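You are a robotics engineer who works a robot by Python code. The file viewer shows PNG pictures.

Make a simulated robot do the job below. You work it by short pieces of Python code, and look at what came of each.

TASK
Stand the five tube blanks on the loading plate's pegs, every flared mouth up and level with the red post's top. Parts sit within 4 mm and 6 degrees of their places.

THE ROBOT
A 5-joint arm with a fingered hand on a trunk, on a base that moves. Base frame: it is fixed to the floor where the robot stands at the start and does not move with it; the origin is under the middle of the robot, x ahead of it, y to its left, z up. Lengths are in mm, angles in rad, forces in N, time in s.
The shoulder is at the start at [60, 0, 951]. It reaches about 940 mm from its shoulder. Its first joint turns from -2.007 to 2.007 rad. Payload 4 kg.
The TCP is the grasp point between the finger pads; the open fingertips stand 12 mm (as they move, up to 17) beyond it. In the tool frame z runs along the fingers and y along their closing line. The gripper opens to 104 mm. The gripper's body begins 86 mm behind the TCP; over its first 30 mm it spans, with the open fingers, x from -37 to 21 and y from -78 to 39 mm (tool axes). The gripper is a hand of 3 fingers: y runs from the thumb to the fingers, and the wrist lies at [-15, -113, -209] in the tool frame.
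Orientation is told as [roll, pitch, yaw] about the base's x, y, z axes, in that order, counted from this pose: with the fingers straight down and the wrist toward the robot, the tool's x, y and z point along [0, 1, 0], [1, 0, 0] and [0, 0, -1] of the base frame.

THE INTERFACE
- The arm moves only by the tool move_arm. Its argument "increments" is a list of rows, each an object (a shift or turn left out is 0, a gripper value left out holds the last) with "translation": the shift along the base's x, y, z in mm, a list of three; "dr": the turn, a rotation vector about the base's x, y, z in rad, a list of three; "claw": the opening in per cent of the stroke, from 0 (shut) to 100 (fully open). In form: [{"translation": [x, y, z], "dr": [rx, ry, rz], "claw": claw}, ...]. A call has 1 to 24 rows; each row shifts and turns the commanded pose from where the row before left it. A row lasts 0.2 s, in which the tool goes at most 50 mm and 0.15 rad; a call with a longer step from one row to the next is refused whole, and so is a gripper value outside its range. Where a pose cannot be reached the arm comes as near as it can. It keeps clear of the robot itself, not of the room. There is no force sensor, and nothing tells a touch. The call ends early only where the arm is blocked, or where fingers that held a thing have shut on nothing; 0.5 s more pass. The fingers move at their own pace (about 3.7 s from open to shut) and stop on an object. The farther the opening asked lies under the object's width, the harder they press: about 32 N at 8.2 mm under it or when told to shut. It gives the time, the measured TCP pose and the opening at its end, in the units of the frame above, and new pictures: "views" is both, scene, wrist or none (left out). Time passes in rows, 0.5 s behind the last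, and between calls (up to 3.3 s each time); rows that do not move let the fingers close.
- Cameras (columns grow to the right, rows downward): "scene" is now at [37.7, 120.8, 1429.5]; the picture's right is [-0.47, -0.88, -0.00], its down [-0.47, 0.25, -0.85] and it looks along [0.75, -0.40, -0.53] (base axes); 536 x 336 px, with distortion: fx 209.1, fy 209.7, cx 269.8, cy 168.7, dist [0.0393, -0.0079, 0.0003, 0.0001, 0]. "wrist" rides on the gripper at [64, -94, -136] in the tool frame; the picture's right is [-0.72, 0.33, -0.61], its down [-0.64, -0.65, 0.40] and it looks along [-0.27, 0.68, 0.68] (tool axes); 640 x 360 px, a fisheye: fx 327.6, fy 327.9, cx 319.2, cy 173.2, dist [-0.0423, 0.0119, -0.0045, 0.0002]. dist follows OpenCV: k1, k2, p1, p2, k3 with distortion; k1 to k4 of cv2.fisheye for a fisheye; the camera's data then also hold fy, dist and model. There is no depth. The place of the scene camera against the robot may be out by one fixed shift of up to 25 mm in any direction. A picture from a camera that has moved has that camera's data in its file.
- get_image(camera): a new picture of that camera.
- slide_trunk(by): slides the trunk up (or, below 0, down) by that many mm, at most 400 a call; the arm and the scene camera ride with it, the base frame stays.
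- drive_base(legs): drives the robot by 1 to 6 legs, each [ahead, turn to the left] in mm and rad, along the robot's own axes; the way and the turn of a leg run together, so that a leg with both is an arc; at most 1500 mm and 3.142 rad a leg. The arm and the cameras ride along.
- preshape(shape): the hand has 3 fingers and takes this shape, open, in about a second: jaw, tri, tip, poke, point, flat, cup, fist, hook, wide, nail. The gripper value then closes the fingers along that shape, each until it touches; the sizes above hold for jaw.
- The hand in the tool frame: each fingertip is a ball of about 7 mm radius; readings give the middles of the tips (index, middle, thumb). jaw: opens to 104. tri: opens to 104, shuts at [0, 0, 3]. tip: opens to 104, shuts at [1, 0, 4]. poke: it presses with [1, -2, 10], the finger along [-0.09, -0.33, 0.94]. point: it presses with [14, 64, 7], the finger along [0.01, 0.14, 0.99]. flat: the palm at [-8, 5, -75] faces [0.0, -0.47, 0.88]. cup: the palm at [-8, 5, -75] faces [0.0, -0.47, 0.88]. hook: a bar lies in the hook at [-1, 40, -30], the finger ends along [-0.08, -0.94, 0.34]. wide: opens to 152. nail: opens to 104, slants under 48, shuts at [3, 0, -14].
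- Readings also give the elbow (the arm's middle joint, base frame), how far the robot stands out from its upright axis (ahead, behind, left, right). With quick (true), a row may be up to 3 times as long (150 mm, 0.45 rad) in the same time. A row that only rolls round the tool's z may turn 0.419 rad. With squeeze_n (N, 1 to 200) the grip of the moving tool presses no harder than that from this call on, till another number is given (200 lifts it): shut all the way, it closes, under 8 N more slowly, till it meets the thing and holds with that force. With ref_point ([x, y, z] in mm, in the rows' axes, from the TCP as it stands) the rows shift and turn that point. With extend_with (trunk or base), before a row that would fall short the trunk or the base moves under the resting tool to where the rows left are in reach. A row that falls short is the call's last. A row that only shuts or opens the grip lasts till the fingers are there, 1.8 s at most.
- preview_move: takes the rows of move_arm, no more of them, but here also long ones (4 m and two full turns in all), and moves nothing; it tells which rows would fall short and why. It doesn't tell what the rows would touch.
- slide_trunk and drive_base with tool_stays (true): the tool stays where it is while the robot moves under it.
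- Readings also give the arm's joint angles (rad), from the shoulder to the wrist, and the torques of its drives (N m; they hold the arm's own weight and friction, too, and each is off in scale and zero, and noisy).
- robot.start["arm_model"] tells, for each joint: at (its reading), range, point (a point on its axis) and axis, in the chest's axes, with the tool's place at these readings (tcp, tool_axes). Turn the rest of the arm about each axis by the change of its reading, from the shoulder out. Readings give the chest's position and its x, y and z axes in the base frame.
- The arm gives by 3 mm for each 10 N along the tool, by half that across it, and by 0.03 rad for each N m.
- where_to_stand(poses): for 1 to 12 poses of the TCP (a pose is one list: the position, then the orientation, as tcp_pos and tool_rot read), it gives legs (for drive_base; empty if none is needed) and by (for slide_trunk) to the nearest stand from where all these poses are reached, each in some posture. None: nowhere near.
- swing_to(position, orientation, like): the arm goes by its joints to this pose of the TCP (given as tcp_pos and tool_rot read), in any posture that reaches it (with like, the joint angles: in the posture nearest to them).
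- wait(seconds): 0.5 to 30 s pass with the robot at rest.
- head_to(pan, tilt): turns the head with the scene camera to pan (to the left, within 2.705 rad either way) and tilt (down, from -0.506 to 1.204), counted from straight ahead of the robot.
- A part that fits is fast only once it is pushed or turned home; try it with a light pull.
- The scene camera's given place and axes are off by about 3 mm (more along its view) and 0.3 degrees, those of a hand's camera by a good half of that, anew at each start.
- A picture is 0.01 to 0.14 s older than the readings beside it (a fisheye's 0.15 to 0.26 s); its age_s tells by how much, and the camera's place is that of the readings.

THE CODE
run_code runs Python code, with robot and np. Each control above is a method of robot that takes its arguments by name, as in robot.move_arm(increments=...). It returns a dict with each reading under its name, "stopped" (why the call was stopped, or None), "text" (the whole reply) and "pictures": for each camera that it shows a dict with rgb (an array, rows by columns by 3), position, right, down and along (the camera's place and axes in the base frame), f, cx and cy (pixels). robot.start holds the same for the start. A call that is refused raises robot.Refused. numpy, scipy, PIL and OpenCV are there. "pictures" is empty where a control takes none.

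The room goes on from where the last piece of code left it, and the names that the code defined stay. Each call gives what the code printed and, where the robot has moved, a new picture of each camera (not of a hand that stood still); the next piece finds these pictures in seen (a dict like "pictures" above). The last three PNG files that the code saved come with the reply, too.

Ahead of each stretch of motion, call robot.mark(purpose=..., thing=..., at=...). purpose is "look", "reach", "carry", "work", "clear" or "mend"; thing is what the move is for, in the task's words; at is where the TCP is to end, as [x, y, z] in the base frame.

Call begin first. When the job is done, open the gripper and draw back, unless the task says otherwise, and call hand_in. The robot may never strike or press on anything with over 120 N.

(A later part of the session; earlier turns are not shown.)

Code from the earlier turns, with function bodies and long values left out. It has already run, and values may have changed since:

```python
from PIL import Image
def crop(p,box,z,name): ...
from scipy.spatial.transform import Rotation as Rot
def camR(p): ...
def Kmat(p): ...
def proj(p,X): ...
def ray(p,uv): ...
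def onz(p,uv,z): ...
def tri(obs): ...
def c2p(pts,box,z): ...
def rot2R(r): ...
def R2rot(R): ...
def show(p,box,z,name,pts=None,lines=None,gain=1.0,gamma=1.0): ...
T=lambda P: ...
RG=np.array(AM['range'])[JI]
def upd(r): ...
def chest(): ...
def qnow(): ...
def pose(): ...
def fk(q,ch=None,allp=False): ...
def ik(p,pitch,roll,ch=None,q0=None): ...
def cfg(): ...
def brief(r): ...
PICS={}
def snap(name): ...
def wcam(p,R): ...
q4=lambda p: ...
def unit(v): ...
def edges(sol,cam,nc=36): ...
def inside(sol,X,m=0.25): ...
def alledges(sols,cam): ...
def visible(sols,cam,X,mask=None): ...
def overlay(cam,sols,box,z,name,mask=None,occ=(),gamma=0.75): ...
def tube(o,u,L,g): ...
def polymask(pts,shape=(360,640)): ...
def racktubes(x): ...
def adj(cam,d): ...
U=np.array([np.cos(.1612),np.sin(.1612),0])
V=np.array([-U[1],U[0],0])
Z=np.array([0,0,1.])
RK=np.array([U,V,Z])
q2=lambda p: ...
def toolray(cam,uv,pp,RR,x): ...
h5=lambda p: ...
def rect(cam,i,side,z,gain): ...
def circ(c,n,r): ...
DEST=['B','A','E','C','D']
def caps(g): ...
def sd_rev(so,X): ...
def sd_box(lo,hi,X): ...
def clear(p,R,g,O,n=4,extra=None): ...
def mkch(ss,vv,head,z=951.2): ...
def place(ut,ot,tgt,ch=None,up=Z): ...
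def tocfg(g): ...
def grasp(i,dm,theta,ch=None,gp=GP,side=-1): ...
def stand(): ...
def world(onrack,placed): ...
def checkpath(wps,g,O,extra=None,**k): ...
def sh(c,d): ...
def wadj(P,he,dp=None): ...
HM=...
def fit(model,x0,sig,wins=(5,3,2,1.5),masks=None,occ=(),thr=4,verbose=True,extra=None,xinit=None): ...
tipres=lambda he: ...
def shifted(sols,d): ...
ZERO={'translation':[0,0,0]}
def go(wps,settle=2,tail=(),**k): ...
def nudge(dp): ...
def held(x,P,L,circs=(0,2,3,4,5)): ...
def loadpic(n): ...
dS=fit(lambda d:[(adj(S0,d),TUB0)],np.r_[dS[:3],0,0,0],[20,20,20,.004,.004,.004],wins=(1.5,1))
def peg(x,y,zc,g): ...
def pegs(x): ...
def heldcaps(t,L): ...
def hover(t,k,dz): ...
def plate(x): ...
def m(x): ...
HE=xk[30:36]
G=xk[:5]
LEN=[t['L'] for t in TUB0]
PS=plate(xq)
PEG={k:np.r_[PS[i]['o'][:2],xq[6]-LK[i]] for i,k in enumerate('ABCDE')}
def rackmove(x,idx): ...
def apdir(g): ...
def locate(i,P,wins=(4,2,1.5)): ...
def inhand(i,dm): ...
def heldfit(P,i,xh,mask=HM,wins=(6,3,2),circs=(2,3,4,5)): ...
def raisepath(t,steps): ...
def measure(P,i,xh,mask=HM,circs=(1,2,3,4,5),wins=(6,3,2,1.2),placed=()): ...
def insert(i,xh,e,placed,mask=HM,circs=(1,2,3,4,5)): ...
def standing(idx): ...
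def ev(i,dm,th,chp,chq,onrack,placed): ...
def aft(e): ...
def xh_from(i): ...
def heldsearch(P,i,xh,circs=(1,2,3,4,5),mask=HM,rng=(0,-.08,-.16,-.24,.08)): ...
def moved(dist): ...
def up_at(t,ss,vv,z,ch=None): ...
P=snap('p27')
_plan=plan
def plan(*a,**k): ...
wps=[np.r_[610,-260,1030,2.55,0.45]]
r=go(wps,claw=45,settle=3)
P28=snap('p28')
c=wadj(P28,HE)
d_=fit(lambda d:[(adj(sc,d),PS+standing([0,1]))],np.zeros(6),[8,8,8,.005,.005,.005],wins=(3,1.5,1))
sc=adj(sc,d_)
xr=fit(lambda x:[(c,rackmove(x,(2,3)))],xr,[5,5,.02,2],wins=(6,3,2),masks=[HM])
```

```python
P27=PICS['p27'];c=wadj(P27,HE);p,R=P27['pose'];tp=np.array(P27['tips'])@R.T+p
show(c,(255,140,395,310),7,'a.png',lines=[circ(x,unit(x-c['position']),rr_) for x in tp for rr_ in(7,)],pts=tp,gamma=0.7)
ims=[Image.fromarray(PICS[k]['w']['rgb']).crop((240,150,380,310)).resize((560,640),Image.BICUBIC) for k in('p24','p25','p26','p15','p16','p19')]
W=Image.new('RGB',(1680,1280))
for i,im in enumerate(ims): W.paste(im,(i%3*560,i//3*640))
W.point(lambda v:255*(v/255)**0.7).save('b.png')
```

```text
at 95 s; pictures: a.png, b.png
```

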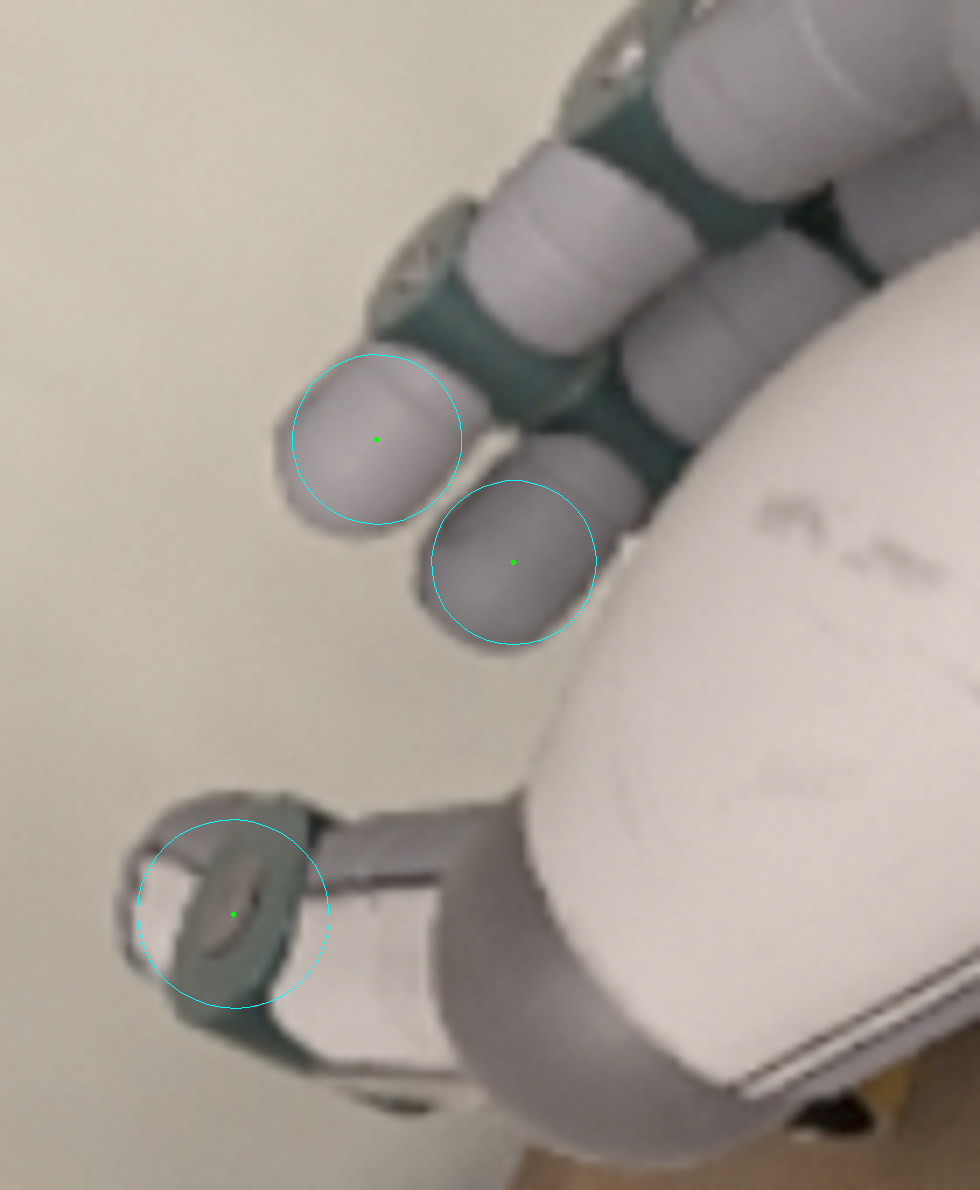

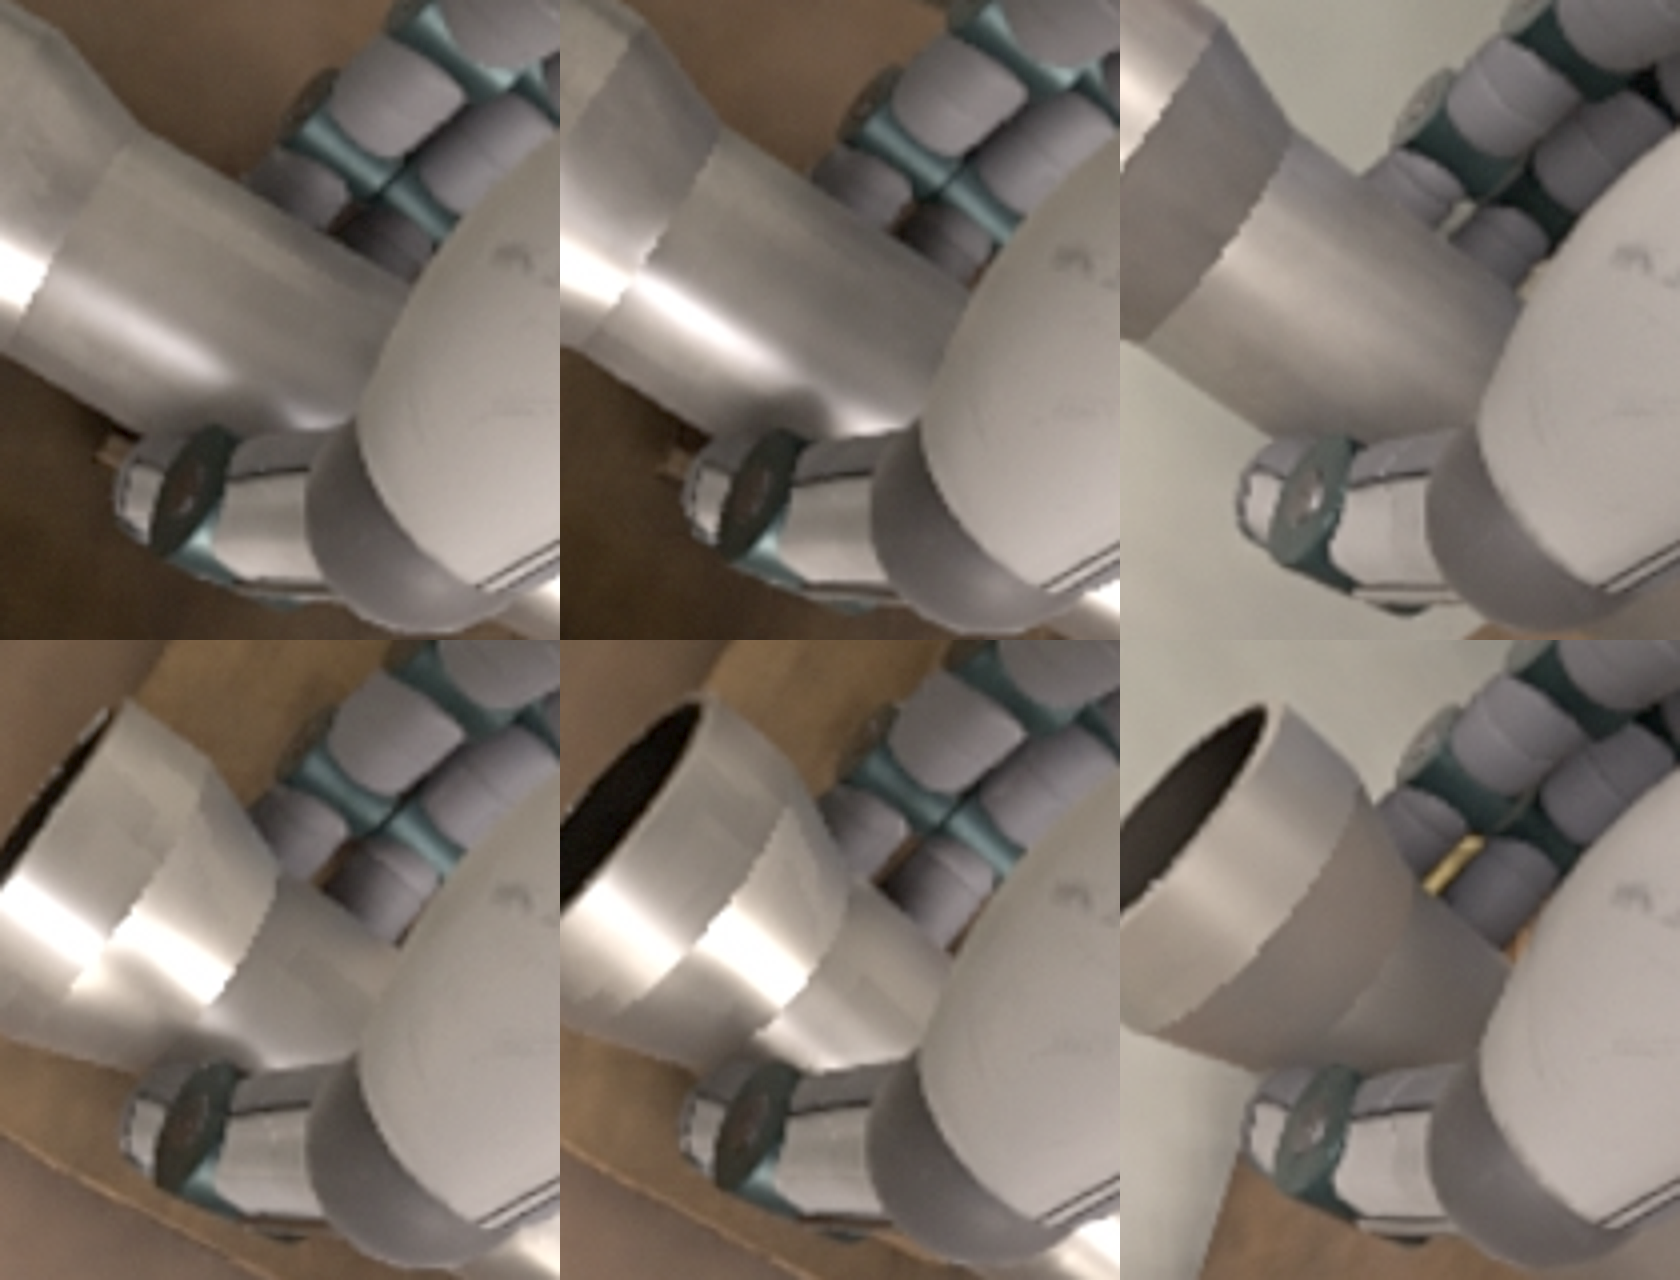

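```python
TUB=rackmove(xr*[1,1,1,0],range(5));OFF=np.array([xr[0],xr[1]-3,0])
c=wadj(P28,HE)
def t5(x):
    u=-unit(U+V*x[3]+Z*x[4]);t=tube(x[:3]@RK,u,LEN[4],G);t['circ']=t['circ'][2:];t['L']=LEN[4];return t
SM=polymask([(372,50),(536,50),(536,336),(290,200),(340,112)],(336,536))
x5=fit(lambda x:[(c,[t5(x)]),(sc,[t5(x)])],[697,-161,843,0,0],[5,5,2,.05,.01],wins=(5,3,1.5),masks=[HM,SM]);print(x5,fit.sd)
TUB[4]=t5(x5)
GP=np.array([3,0.3,6.3])
def rotut(g,phi):
    ut=np.sign(g['ut'][0])*np.array([np.cos(phi),0,np.sin(phi)]);return ut,GP-ut*np.linalg.norm(g['ot']-GP)
def ev2(i,dm,ch,onrack,placed,ths=(12,8,4,0,-4)):
    for th in ths:
        g=grasp(i,dm,np.radians(th),ch,gp=GP)
        if g['err']<.1 and g['q'][2]>0.62: break
    phi=np.arcsin(abs(g['ut'][2]))
    print(' T%d th'%(i+1),th,'phi %.0f'%np.degrees(phi),g['q'],clear(g['p'],g['R'],40,world(onrack,placed),2))
    for ph in(5,20):
        ut,ot=rotut(g,np.radians(ph));h=place(ut,ot,PEG[DEST[i]],ch)
        print('     phi',ph,'j4',[place(ut,ot,PEG[DEST[i]]+[0,0,z],ch)['q'][2].round(2) for z in(0,30,60)],clear(h['p'],h['R'],50,world(onrack,placed),2))
for s_,v in((192,395),(170,365)):
    print(s_,v);ev2(3,35,mkch(s_,v,-.78),[2,4],[0,1])
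for s_,v in((140,450),(190,490)):
    print(s_,v);ev2(2,48,mkch(s_,v,-.78),[4],[0,1,3]);ev2(4,48,mkch(s_,v,-.78),[],[0,1,3,2])
print(RG[2])
```

```text
n [33, 30] rms 0.216
[ 693.98  -159.745  843.99    -0.027   -0.006] [0.247 0.29  0.521 0.009 0.009]
192 395
 T4 th -4 phi 30 [0.255 1.367 0.215 0.683 0.719] [(4.2, 'cr4', 'middle'), (7.2, 'T3', 'thumb')]
     phi 5 j4 [np.float64(2.38), np.float64(2.38), np.float64(2.37)] [(32.0, 'C', 'middle'), (47.9, 'T1@', 'thumb')]
     phi 20 j4 [np.float64(2.31), np.float64(2.32), np.float64(2.33)] [(27.6, 'E', 'wrist'), (31.1, 'table', 'wrist')]
170 365
 T4 th -4 phi 33 [0.216 1.172 0.603 0.475 0.766] [(6.1, 'cr4', 'middle'), (10.1, 'T3', 'thumb')]
     phi 5 j4 [np.float64(2.39), np.float64(2.39), np.float64(2.38)] [(32.0, 'C', 'middle'), (50.0, 'T1@', 'thumb')]
     phi 20 j4 [np.float64(2.32), np.float64(2.34), np.float64(2.34)] [(31.1, 'E', 'wrist'), (32.1, 'C', 'middle')]
140 450
 T3 th -4 phi 31 [0.246 1.197 0.541 0.533 0.724] [(11.2, 'cr3', 'thumb'), (14.7, 'rackbase', 'middle')]
     phi 5 j4 [np.float64(2.38), np.float64(2.36), np.float64(2.33)] [(47.7, 'T4@', 'middle'), (52.8, 'T2@', 'middle')]
     phi 20 j4 [np.float64(2.29), np.float64(2.26), np.float64(2.22)] [(43.1, 'T4@', 'middle'), (48.0, 'T2@', 'middle')]
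 T5 th 12 phi 23 [0.204 0.911 0.972 0.697 0.782] [(9.1, 'rackbase', 'middle'), (12.7, 'table', 'middle')]
     phi 5 j4 [np.float64(2.39), np.float64(2.37), np.float64(2.34)] [(31.0, 'T3@', 'thumb'), (33.6, 'T2@', 'middle')]
     phi 20 j4 [np.float64(2.3), np.float64(2.27), np.float64(2.23)] [(29.6, 'T2@', 'middle'), (31.2, 'T3@', 'thumb')]
190 490
 T3 th -4 phi 27 [0.316 1.356 0.215 0.724 0.637] [(11.2, 'cr3', 'index'), (15.4, 'rackbase', 'middle')]
     phi 5 j4 [np.float64(2.4), np.float64(2.38), np.float64(2.35)] [(44.4, 'T4@', 'middle'), (47.6, 'T2@', 'middle')]
     phi 20 j4 [np.float64(2.31), np.float64(2.28), np.float64(2.24)] [(39.8, 'T4@', 'middle'), (44.0, 'T2@', 'middle')]
 T5 th 12 phi 19 [0.286 0.983 0.821 0.813 0.67 ] [(9.9, 'rackbase', 'middle'), (13.7, 'table', 'middle')]
     phi 5 j4 [np.float64(2.44), np.float64(2.42), np.float64(2.39)] [(30.7, 'T2@', 'middle'), (34.3, 'T3@', 'thumb')]
     phi 20 j4 [np.float64(2.35), np.float64(2.32), np.float64(2.28)] [(27.2, 'T2@', 'middle'), (34.5, 'T3@', 'thumb')]
[0.035 2.566]
at 95 s; pictures: none, as the robot has not moved
```

```python
for s_,v in((190,340),(215,370)):
    print(s_,v);ev2(3,35,mkch(s_,v,-.78),[2,4],[0,1])
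for s_,v in((135,400),(175,445)):
    print(s_,v);ev2(2,48,mkch(s_,v,-.78),[4],[0,1,3]);ev2(4,48,mkch(s_,v,-.78),[],[0,1,3,2])
ch=mkch(190,340,-.78);g=grasp(3,35,.1,ch,gp=GP);ut,ot=rotut(g,0.0)
for z in(0,60):
    q=place(ut,ot,PEG['C']+[0,0,z],ch)['q'];p,R=fk(q);p0,R0_=pose()
    print(q,robot.preview_move(increments=[{'translation':(p-p0).tolist(),'dr':Rot.from_matrix(R@fk(qnow())[1].T).as_rotvec().tolist()}])['text'])
```

```text
190 340
 T4 th 0 phi 30 [0.22  1.051 0.792 0.492 0.763] [(5.1, 'cr4', 'middle'), (12.4, 'T3', 'thumb')]
     phi 5 j4 [np.float64(2.49), np.float64(2.49), np.float64(2.48)] [(32.0, 'C', 'middle'), (50.2, 'T1@', 'thumb')]
     phi 20 j4 [np.float64(2.42), np.float64(2.44), np.float64(2.44)] [(31.5, 'E', 'wrist'), (32.1, 'C', 'middle')]
215 370
 T4 th -4 phi 29 [0.263 1.075 0.766 0.441 0.699] [(6.6, 'cr4', 'middle'), (10.3, 'T3', 'thumb')]
     phi 5 j4 [np.float64(2.49), np.float64(2.49), np.float64(2.48)] [(32.0, 'C', 'middle'), (47.9, 'T1@', 'thumb')]
     phi 20 j4 [np.float64(2.42), np.float64(2.43), np.float64(2.44)] [(27.6, 'E', 'wrist'), (31.1, 'table', 'wrist')]
135 400
 T3 th 4 phi 28 [0.21  1.08  0.704 0.63  0.775] [(9.6, 'cr3', 'index'), (11.6, 'rackbase', 'middle')]
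     phi 5 j4 [np.float64(2.47), np.float64(2.45), np.float64(2.42)] [(50.1, 'T4@', 'middle'), (56.8, 'T2@', 'middle')]
     phi 20 j4 [np.float64(2.38), np.float64(2.35), np.float64(2.31)] [(45.5, 'T4@', 'middle'), (51.3, 'T2@', 'middle')]
 T5 th 12 phi 25 [0.161 0.758 1.261 0.536 0.844] [(8.6, 'rackbase', 'middle'), (12.1, 'table', 'middle')]
     phi 5 j4 [np.float64(2.46), np.float64(2.44), np.float64(2.41)] [(28.6, 'T3@', 'thumb'), (35.9, 'T2@', 'middle')]
     phi 20 j4 [np.float64(2.37), np.float64(2.34), np.float64(2.3)] [(28.9, 'T3@', 'thumb'), (31.7, 'T2@', 'middle')]
175 445
 T3 th -4 phi 28 [0.278 1.067 0.776 0.449 0.679] [(11.3, 'cr3', 'thumb'), (15.3, 'rackbase', 'middle')]
     phi 5 j4 [np.float64(2.47), np.float64(2.45), np.float64(2.42)] [(46.7, 'T4@', 'middle'), (51.2, 'T2@', 'middle')]
     phi 20 j4 [np.float64(2.38), np.float64(2.35), np.float64(2.31)] [(42.1, 'T4@', 'middle'), (46.7, 'T2@', 'middle')]
 T5 th 12 phi 21 [0.239 0.834 1.104 0.66  0.733] [(9.5, 'rackbase', 'middle'), (13.1, 'table', 'middle')]
     phi 5 j4 [np.float64(2.49), np.float64(2.47), np.float64(2.44)] [(31.7, 'T3@', 'thumb'), (32.9, 'T2@', 'middle')]
     phi 20 j4 [np.float64(2.4), np.float64(2.37), np.float64(2.33)] [(29.0, 'T2@', 'middle'), (31.9, 'T3@', 'thumb')]
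[-0.026  0.262  2.498 -1.19   1.571] would fall short: row 1 (row 1: the arm can't take that pose from this posture; short by 766.0 mm and 1.484 rad; another posture of the arm reaches the last pose; with extend_with the robot looks for a place from which the rows are in reach)
fingertips at the last pose, as now bent (base frame): [[625.0, 523.0, 974.0], [625.0, 522.0, 957.0], [568.0, 543.0, 968.0]]
[-0.026  0.071  2.477 -0.977  1.571] would fall short: row 1 (row 1: the arm can't take that pose from this posture; short by 764.0 mm and 1.484 rad; another posture of the arm reaches the last pose; with extend_with the robot looks for a place from which the rows are in reach)
fingertips at the last pose, as now bent (base frame): [[625.0, 523.0, 1034.0], [625.0, 522.0, 1017.0], [568.0, 543.0, 1028.0]]
at 95 s; pictures: scene, wrist
```

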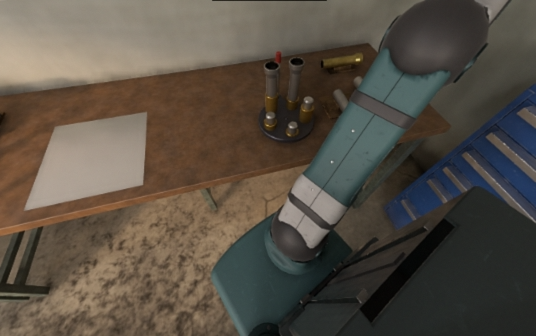

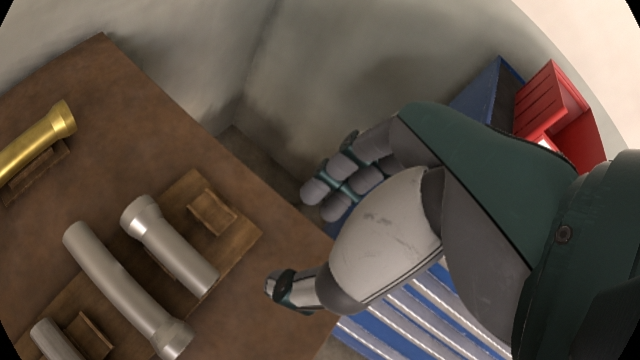

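```python
Gc=mkch(185,335,np.radians(-45));tg=RK@Gc[0];c0_,h0,_=stand()
e=np.arctan2(*(tg-c0_)[1::-1]);legs=[[0,float(e-h0)],[float(np.linalg.norm((tg-c0_)[:2])),0],[0,float(np.radians(-45)-e)]];print(tg,legs)
w1_=np.r_[np.array([585,-235,1060.])@RK,2.5,0.55]
w2_=np.r_[np.array([770,200,1095.])@RK,2.35,0.7]
plan([w1_,np.r_[np.array([720,-40,1095.])@RK,2.4,0.65],w2_]);assert not plan.bad
g=grasp(3,35,np.radians(3),Gc,gp=GP);print(g['q'])
robot.mark(purpose='reach',thing='116 mm tube blank (stand for its grasp)',at=w2_[:3].round().tolist())
r=go([w1_],settle=3)
P29=snap('p29');c29=wadj(P29,HE)
x5=fit(lambda x:[(c29,[t5(x)]),(wadj(P28,HE),[t5(x)])],x5,[5,5,3,.05,.05],wins=(6,3,1.5),masks=[HM,HM]);print(x5,fit.sd);TUB[4]=t5(x5)
overlay(c29,TUB[2:],(0,120,320,360),4,'a.png',HM)
```

```text
[142.574 377.426 951.2  ] [[0, 1.2142134806191889], [215.12158492049062, 0], [0, -2.3808549469644653]]
[0.206 1.097 0.679 0.617 0.773]
8 rows
{'stopped': None, 'clock': 96.3, 'tcp_pos': [616.2, -138.2, 1057.9], 'tool_rot': [0.317, 0.069, -1.151], 'finger_gap': 46.4, 'fingertips': [[5.3, 30.1, 4.2], [-11.9, 30.0, 4.4], [0.0, -31.0, 3.1]], 'joint angles': [1.267, 0.147, 0.0, 1.588, 0.0, 0.761, 0.543], 'joint torques': [1.28, -8.61, -0.27, -9.93, -0.06, -0.62, 0.11], 'chest position': [119.8, 184.2, 950.9]}
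cfg [ 616.2   -138.2   1057.9      2.496    0.543]
n [69, 34] rms 0.26
[ 695.599 -158.354  839.376   -0.025   -0.031] [0.272 0.145 0.683 0.002 0.02 ]
at 96 s; pictures: scene, wrist, a.png
```

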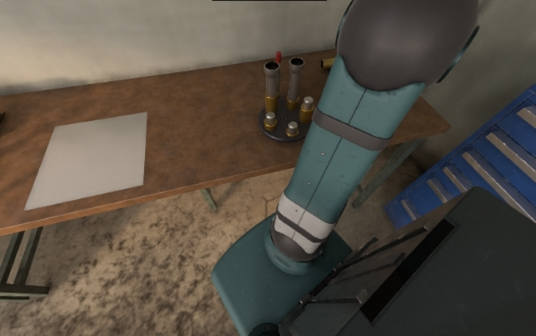

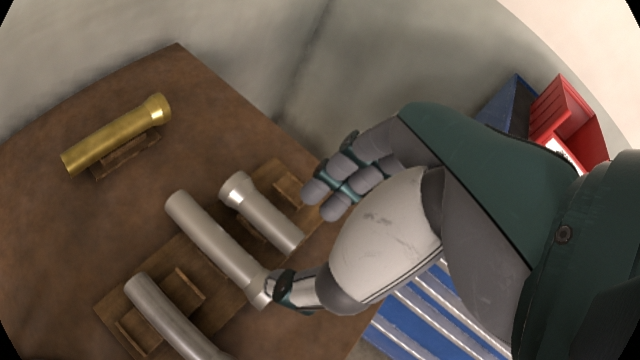

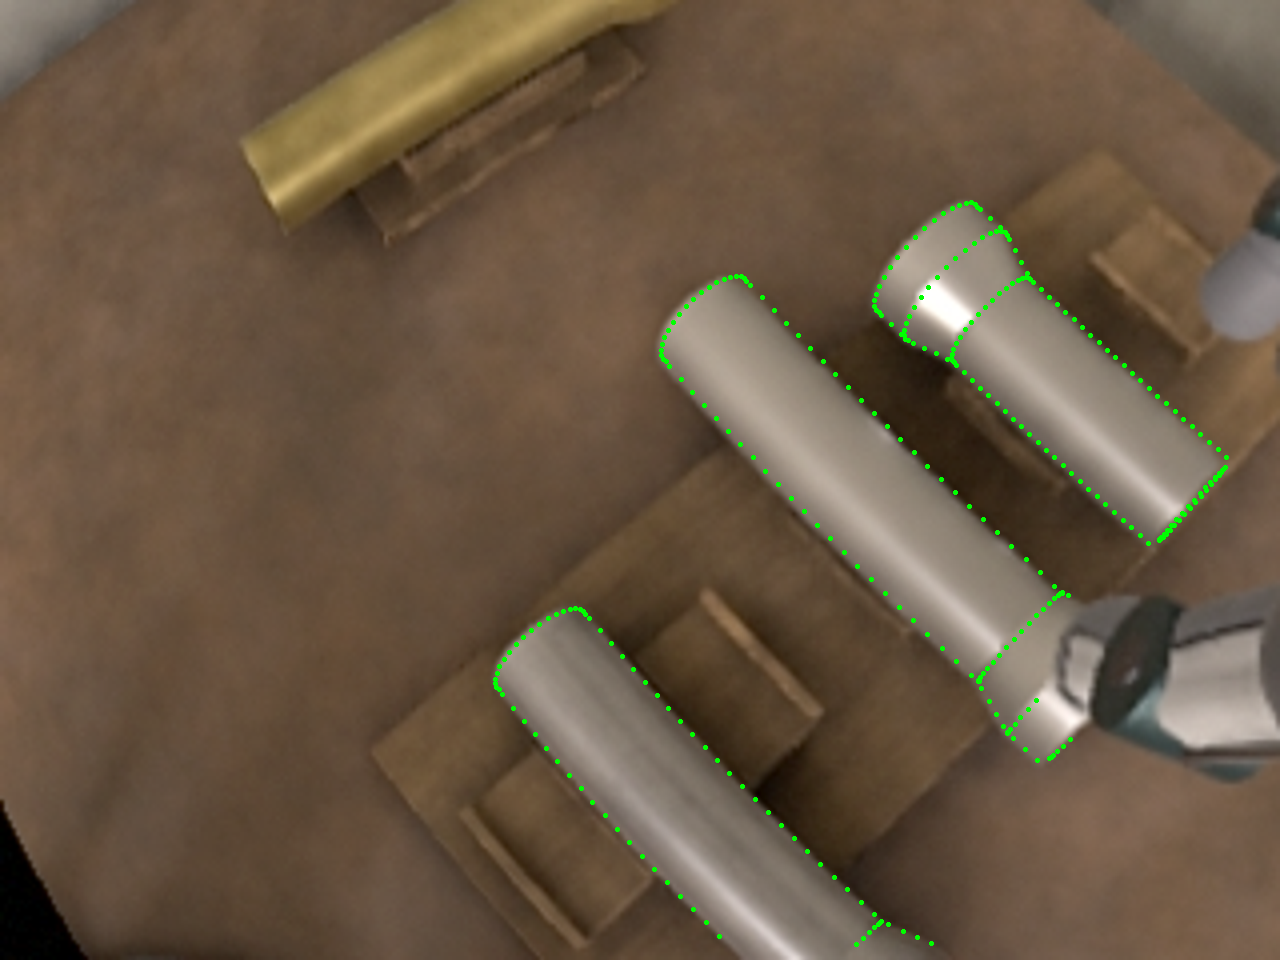

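```python
wps=[np.r_[np.array([720,-60,1095.])@RK,2.4,0.65],w2_]
checkpath(wps,46,world([2,3,4],[0,1]));assert not plan.bad
r=go(wps,settle=0)
robot.mark(purpose='reach',thing='116 mm tube blank (stand for its grasp)',at=fk(qnow(),Gc)[0].round().tolist())
r=upd(robot.drive_base(legs=legs));brief(r);print(stand())
ev2(3,35,chest(),[2,4],[0,1],ths=(8,6,4,2,0,-2,-4))
```

```text
(75.0, 'post', 'middle', [727.0, 210.0, 1095.0])
(79.0, 'T1@', 'thumb', [723.0, 114.0, 1095.0])
(81.8, 'T2@', 'thumb', [726.0, 194.0, 1095.0])
(149.4, 'A', 'thumb', [726.0, 194.0, 1095.0])
(169.4, 'T3', 'middle', [621.0, -132.0, 1060.0])
13 rows
{'stopped': None, 'clock': 99.5, 'tcp_pos': [726.3, 321.5, 1095.7], 'tool_rot': [0.477, -0.005, -0.413], 'finger_gap': 46.4, 'fingertips': [[5.3, 30.1, 4.2], [-11.9, 30.0, 4.4], [0.0, -31.0, 3.1]], 'joint angles': [0.412, 0.047, 0.0, 1.667, 0.0, 0.641, 0.705], 'joint torques': [1.03, -8.35, -0.22, -9.45, -0.03, -0.85, 0.11], 'chest position': [119.8, 184.2, 950.9]}
cfg [ 726.3    321.5   1095.7      2.355    0.705]
{'stopped': None, 'clock': 109.7, 'tcp_pos': [441.5, -111.9, 1096.6], 'tool_rot': [0.477, -0.005, -1.598], 'finger_gap': 46.4, 'fingertips': [[5.3, 30.1, 4.2], [-11.9, 30.0, 4.4], [0.0, -31.0, 3.1]], 'joint angles': [0.41, 0.047, 0.0, 1.669, 0.0, 0.639, 0.707], 'joint torques': [1.72, -8.01, -0.05, -9.52, -0.04, -0.76, 0.04], 'chest position': [82.5, 398.0, 950.3]}
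(array([145.311, 379.599, 950.3  ]), np.float64(-0.800841050763538), array([187.076, 336.523, 950.3  ]))
 T4 th 2 phi 29 [0.194 1.077 0.723 0.574 0.77 ] [(4.5, 'cr4', 'middle'), (12.2, 'rackbase', 'middle')]
     phi 5 j4 [np.float64(2.49), np.float64(2.49), np.float64(2.48)] [(32.0, 'C', 'middle'), (50.5, 'T1@', 'thumb')]
     phi 20 j4 [np.float64(2.42), np.float64(2.44), np.float64(2.44)] [(32.0, 'E', 'wrist'), (32.1, 'C', 'middle')]
at 110 s; pictures: scene, wrist
```

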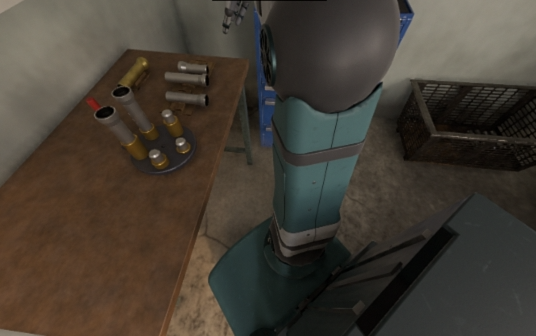

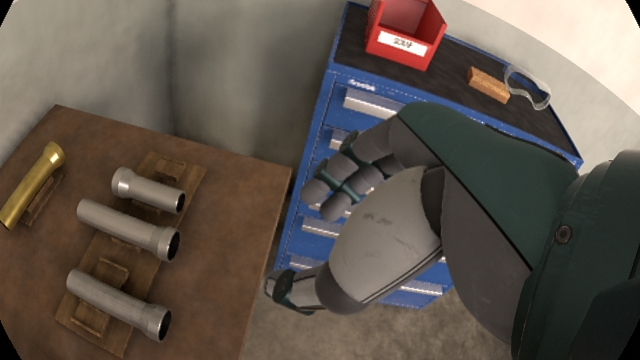

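```python
P30=snap('p30');c30=wadj(P30,HE)
xr=fit(lambda x:[(c30,rackmove(x,(2,3)))],xr,[5,5,.02,2],wins=(4,2),masks=[HM]);print('rack',xr)
x5=fit(lambda x:[(c29,[t5(x)]),(wadj(P28,HE),[t5(x)]),(c30,[t5(x)])],x5,[5,5,3,.05,.05],wins=(5,3,1.5),masks=[HM]*3);print(x5,fit.sd);TUB[4]=t5(x5)
g=grasp(3,35,np.radians(3),gp=GP);cg=tocfg(g);ap=apdir(g);print(g['q'])
wps=[np.r_[620,-190,1010,2.25,0.75],sh(cg,75*ap)-[0,0,0,0.12,0],sh(cg,28*ap)-[0,0,0,0.03,0]]
checkpath(wps,46,world([2,3,4],[0,1]));assert not plan.bad
robot.mark(purpose='reach',thing='116 mm tube blank',at=g['p'].round(1).tolist())
r=go(wps,settle=3)
P=snap('p31');TUB[3]=locate(3,P,wins=(6,3,1.5))
overlay(wadj(P,HE),TUB[2:],(140,60,540,360),3,'a.png',HM)
```

```text
n [303] rms 0.255
rack [-0.897  9.764 -0.015 -0.907]
n [67, 34, 141] rms 0.425
[ 695.185 -158.61   842.124   -0.02     0.009] [0.224 0.138 0.446 0.002 0.004]
[0.194 1.1   0.671 0.625 0.769]
(13.1, 'T4', 'middle', [711.0, -225.0, 882.0])
(25.2, 'T3', 'thumb', [711.0, -225.0, 882.0])
(30.2, 'cr4', 'middle', [711.0, -225.0, 882.0])
(32.5, 'cr5', 'middle', [711.0, -225.0, 882.0])
(40.4, 'rackbase', 'middle', [711.0, -225.0, 882.0])
14 rows
{'stopped': None, 'clock': 113.3, 'tcp_pos': [709.0, -225.4, 880.4], 'tool_rot': [0.509, 0.028, -1.424], 'finger_gap': 46.4, 'fingertips': [[5.3, 30.1, 4.2], [-11.9, 30.0, 4.4], [0.0, -31.0, 3.1]], 'joint angles': [0.195, 1.044, 0.0, 0.717, 0.0, 0.606, 0.77], 'joint torques': [1.41, -17.6, -0.09, -9.21, -0.1, -0.8, 0.06], 'chest position': [82.5, 398.0, 950.3]}
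cfg [ 709.    -225.4    880.4      2.367    0.77 ]
n [89] rms 0.2
tube shift [-0.964 -0.076  0.203 -0.006] [0.059 0.096 0.173 0.002]
at 113 s; pictures: scene, wrist, a.png
```

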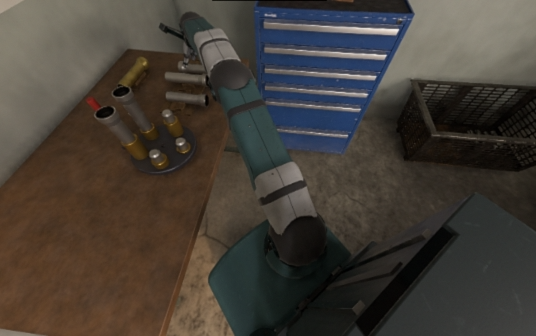

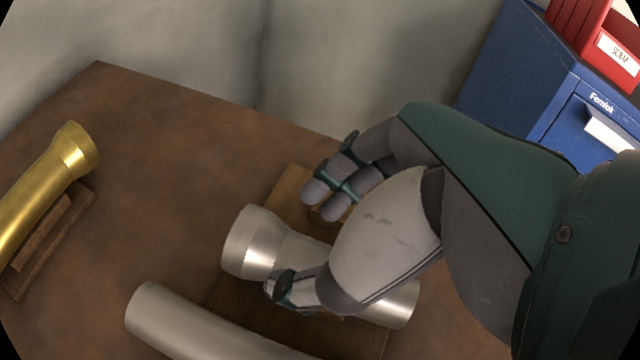

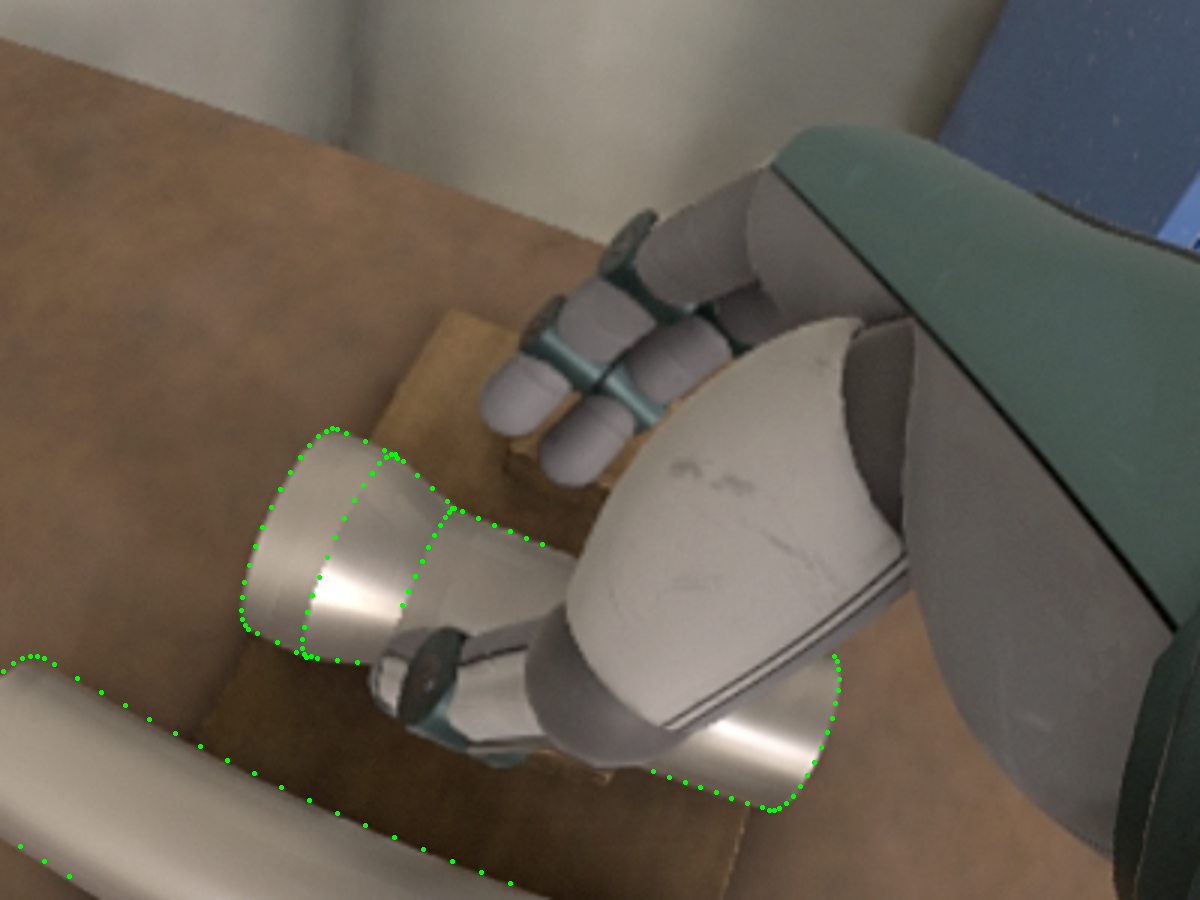

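```python
GP=np.array([3,0.3,6.6])
g=grasp(3,35,np.radians(3),gp=GP);cg=tocfg(g)
r=go([cg],step=12,settle=3)
P=snap('p32');TUB[3]=locate(3,P);inhand(3,35);SG=1;xh=xh_from(3);print(xh,'z at x=3',xh[1]+3*xh[3])
```

```text
7 rows
{'stopped': None, 'clock': 114.8, 'tcp_pos': [710.4, -224.2, 855.6], 'tool_rot': [0.498, 0.052, -1.426], 'finger_gap': 46.4, 'fingertips': [[5.3, 30.1, 4.2], [-11.9, 30.0, 4.4], [0.0, -31.0, 3.1]], 'joint angles': [0.194, 1.086, 0.0, 0.696, 0.0, 0.609, 0.773], 'joint torques': [1.2, -17.47, -0.25, -9.33, -0.03, -0.77, 0.09], 'chest position': [82.6, 397.9, 950.3]}
cfg [ 710.4   -224.2    855.6      2.391    0.773]
n [90] rms 0.222
tube shift [ 2.293  1.405 -0.395  0.   ] [0.055 0.086 0.15  0.001]
grip pt [ 3.539 -1.352  8.365] ut [0.879 0.003 0.478] tips beyond axis [-4.501  3.889 -2.936] lateral [ 31.452  31.352 -29.648]
[-1.364  6.442  0.003  0.544 77.039] z at x=3 8.072339270569067
at 115 s; pictures: scene, wrist
```

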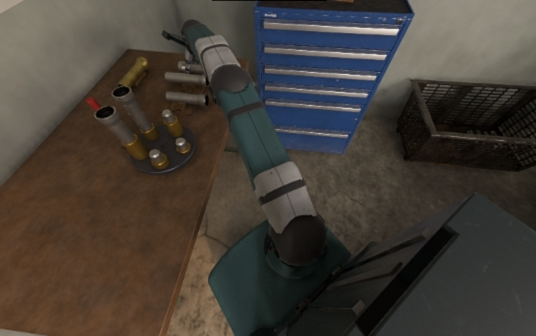

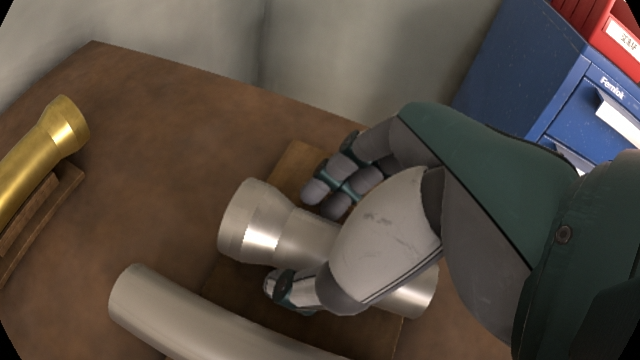

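```python
r=go([nudge([0,1.3,-1.0])],tail=[{'claw':29}],settle=3)
P=snap('p33');xh,t,c=heldfit(P,3,xh+[1.5,-1,0,0,0]);print(RK@t['o'])
overlay(c,[t],(200,140,480,350),4,'a.png',HM)
```

```text
5 rows
{'stopped': None, 'clock': 116.9, 'tcp_pos': [709.8, -222.8, 854.0], 'tool_rot': [0.499, 0.05, -1.426], 'finger_gap': 31.9, 'fingertips': [[5.8, 22.3, 4.4], [-10.6, 22.8, 3.4], [0.2, -24.5, 3.6]], 'joint angles': [0.194, 1.08, 0.0, 0.71, 0.0, 0.6, 0.775], 'joint torques': [1.49, -17.37, -0.11, -9.81, -0.06, -0.73, 0.08], 'chest position': [82.6, 397.9, 950.3]}
cfg [ 709.8   -222.8    854.       2.39     0.775]
n [86] rms 0.233
xh [ 1.261  4.453  0.007  0.541 77.528] sd [0.132 0.227 0.003 0.006 0.117] 
tips beyond axis [-2.805  4.115 -0.846] tip gap [-3.939 -3.145  0.641] axis [0.99  0.138 0.003]
[ 589.443 -333.176  849.793]
at 117 s; pictures: scene, wrist, a.png
```

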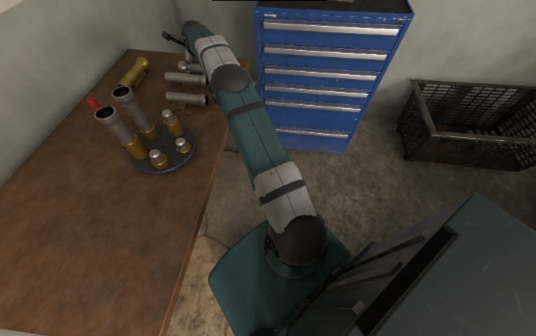

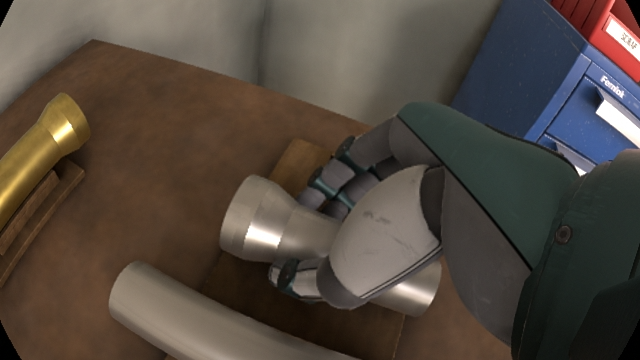

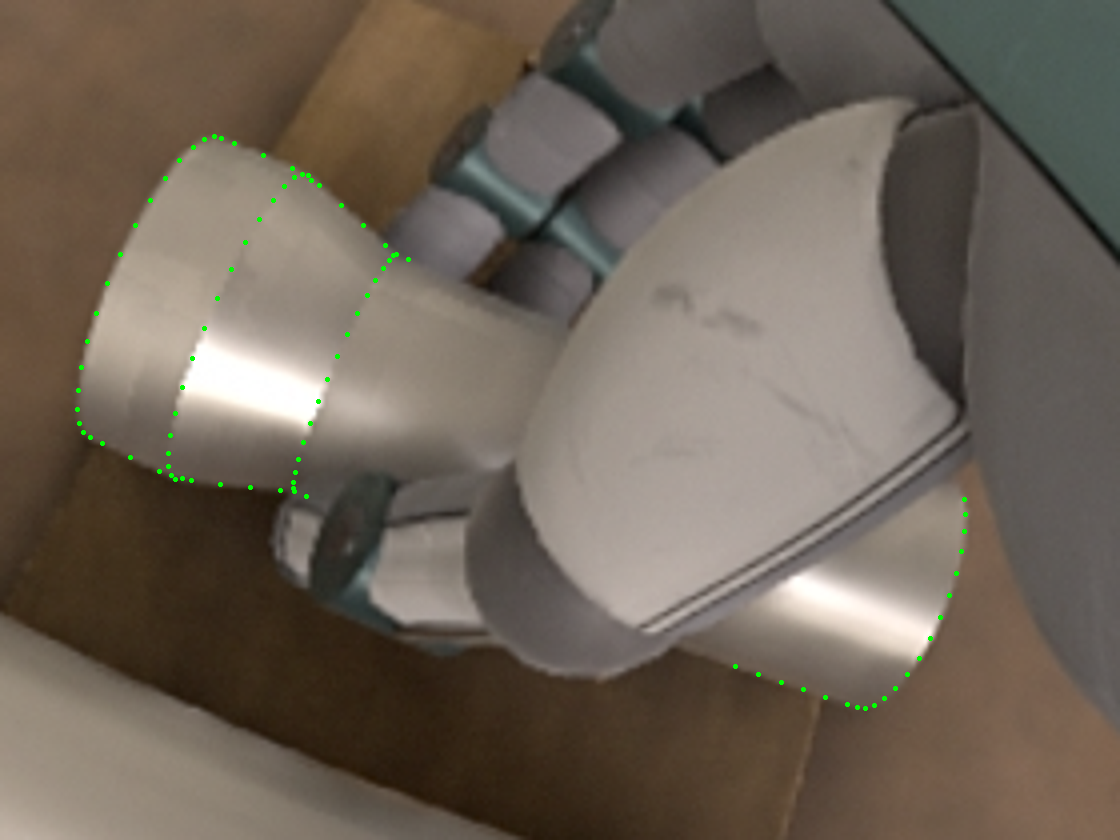

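```python
robot.mark(purpose='carry',thing='116 mm tube blank to its peg',at=(PEG['C']+[0,0,78]).round(1).tolist())
r=go([nudge([-2,0,18])],step=4)
P=snap('p34');xh,t,c=heldsearch(P,3,xh,rng=(0,-.1,-.2,-.3,-.4));print(RK@t['o'],RK@t['u'])
overlay(c,[t],(200,140,480,350),4,'a.png',HM)
```

```text
8 rows
{'stopped': None, 'clock': 118.6, 'tcp_pos': [709.2, -221.7, 874.1], 'tool_rot': [0.499, 0.051, -1.426], 'finger_gap': 31.1, 'fingertips': [[5.2, 22.5, 3.6], [-10.9, 23.2, 4.0], [-1.3, -25.0, 2.8]], 'joint angles': [0.194, 1.059, 0.0, 0.698, 0.0, 0.635, 0.773], 'joint torques': [1.37, -17.84, -0.3, -10.8, -0.02, -0.87, 0.11], 'chest position': [82.7, 397.8, 950.3]}
cfg [ 709.2   -221.7    874.1      2.392    0.773]
n [138] rms 0.328
xh [ 0.632  9.369 -0.007  0.181 81.176] sd [0.129 0.208 0.002 0.002 0.069] 
tips beyond axis [-6.601 -3.345 -6.233] tip gap [-2.263 -2.399  1.263] axis [0.941 0.128 0.315]
[ 591.876 -330.94   840.305] [ 0.949 -0.025  0.315]
at 119 s; pictures: scene, wrist, a.png
```

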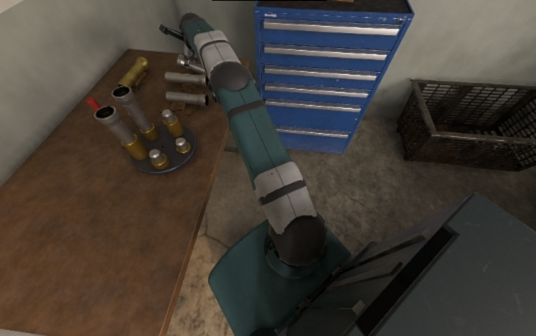

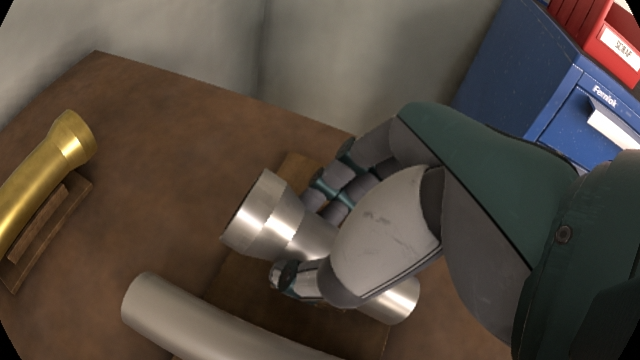

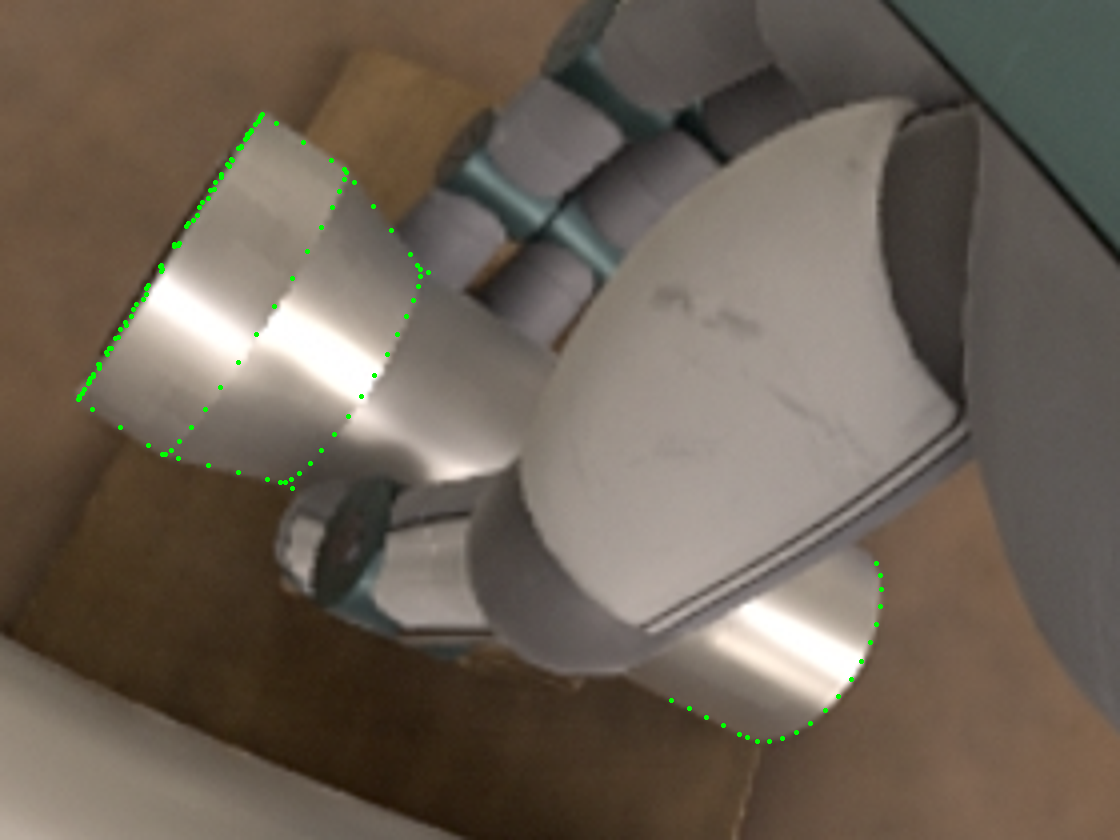

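```python
r=upd(robot.move_arm(increments=[{'claw':26},dict(ZERO)]));brief(r)
P=snap('p35');x2,t,c=heldfit(P,3,xh,circs=(1,2,3,4,5));print(RK@t['o'],RK@t['u'])
if r['finger_gap']>28.3 and x2[1]<xh[1]+1.5:
    wr=raisepath(t,[(30,(0,0,0)),(45,(0,0,0)),(60,(0,0,0))])
    checkpath(wr,31,world([2,4],[0,1]));assert not plan.bad
    r=go(wr,step=10,rstep=0.09)
    P=snap('p36');x2,t,c=heldsearch(P,3,x2,rng=(0,-.08,.08));print(RK@t['o'],RK@t['u'])
xh=x2
overlay(c,[t],(200,140,480,350),4,'a.png',HM)
```

```text
{'stopped': None, 'clock': 119.7, 'tcp_pos': [709.1, -221.7, 873.8], 'tool_rot': [0.499, 0.051, -1.426], 'finger_gap': 29.8, 'fingertips': [[6.5, 21.0, 3.7], [-9.3, 21.8, 3.3], [0.0, -23.7, 3.5]], 'joint angles': [0.194, 1.059, 0.0, 0.698, 0.0, 0.634, 0.773], 'joint torques': [1.39, -18.05, -0.28, -10.57, -0.08, -1.1, 0.1], 'chest position': [82.7, 397.8, 950.3]}
n [144] rms 0.34
xh [ 0.653  8.947 -0.006  0.18  80.577] sd [0.126 0.205 0.002 0.002 0.066] 
tips beyond axis [-6.315 -3.912 -5.361] tip gap [-3.872 -3.686 -0.191] axis [0.94  0.127 0.315]
[ 592.166 -330.887  840.501] [ 0.949 -0.026  0.315]
(20.9, 'cr4', 'middle', [708.0, -222.0, 876.0])
(24.7, 'T3', 'thumb', [708.0, -222.0, 876.0])
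(33.8, 'rackbase', 'middle', [708.0, -222.0, 876.0])
(34.5, 'cr5', 'middle', [708.0, -222.0, 876.0])
(37.4, 'cr3', 'thumb', [708.0, -222.0, 876.0])
13 rows
{'stopped': None, 'clock': 122.6, 'tcp_pos': [657.3, -224.1, 903.9], 'tool_rot': [1.254, -0.17, -1.76], 'finger_gap': 30.2, 'fingertips': [[6.5, 21.0, 3.7], [-11.0, 22.1, 4.7], [0.0, -23.8, 3.0]], 'joint angles': [0.248, 0.817, 0.0, 1.525, 0.0, -0.627, 1.239], 'joint torques': [1.37, -15.28, -0.26, -8.56, 0.01, -0.97, 0.01], 'chest position': [82.6, 397.9, 950.3]}
cfg [ 657.3   -224.1    903.9      1.715    1.239]
n [125] rms 0.258
xh [ 2.55  10.459  0.003  0.175 78.591] sd [0.119 0.189 0.002 0.002 0.067] 
tips beyond axis [-7.779 -3.774 -7.347] tip gap [-5.123 -5.19   2.219] axis [0.49  0.055 0.87 ]
[ 582.382 -331.099  832.75 ] [ 0.493 -0.024  0.87 ]
at 123 s; pictures: scene, wrist, a.png
```

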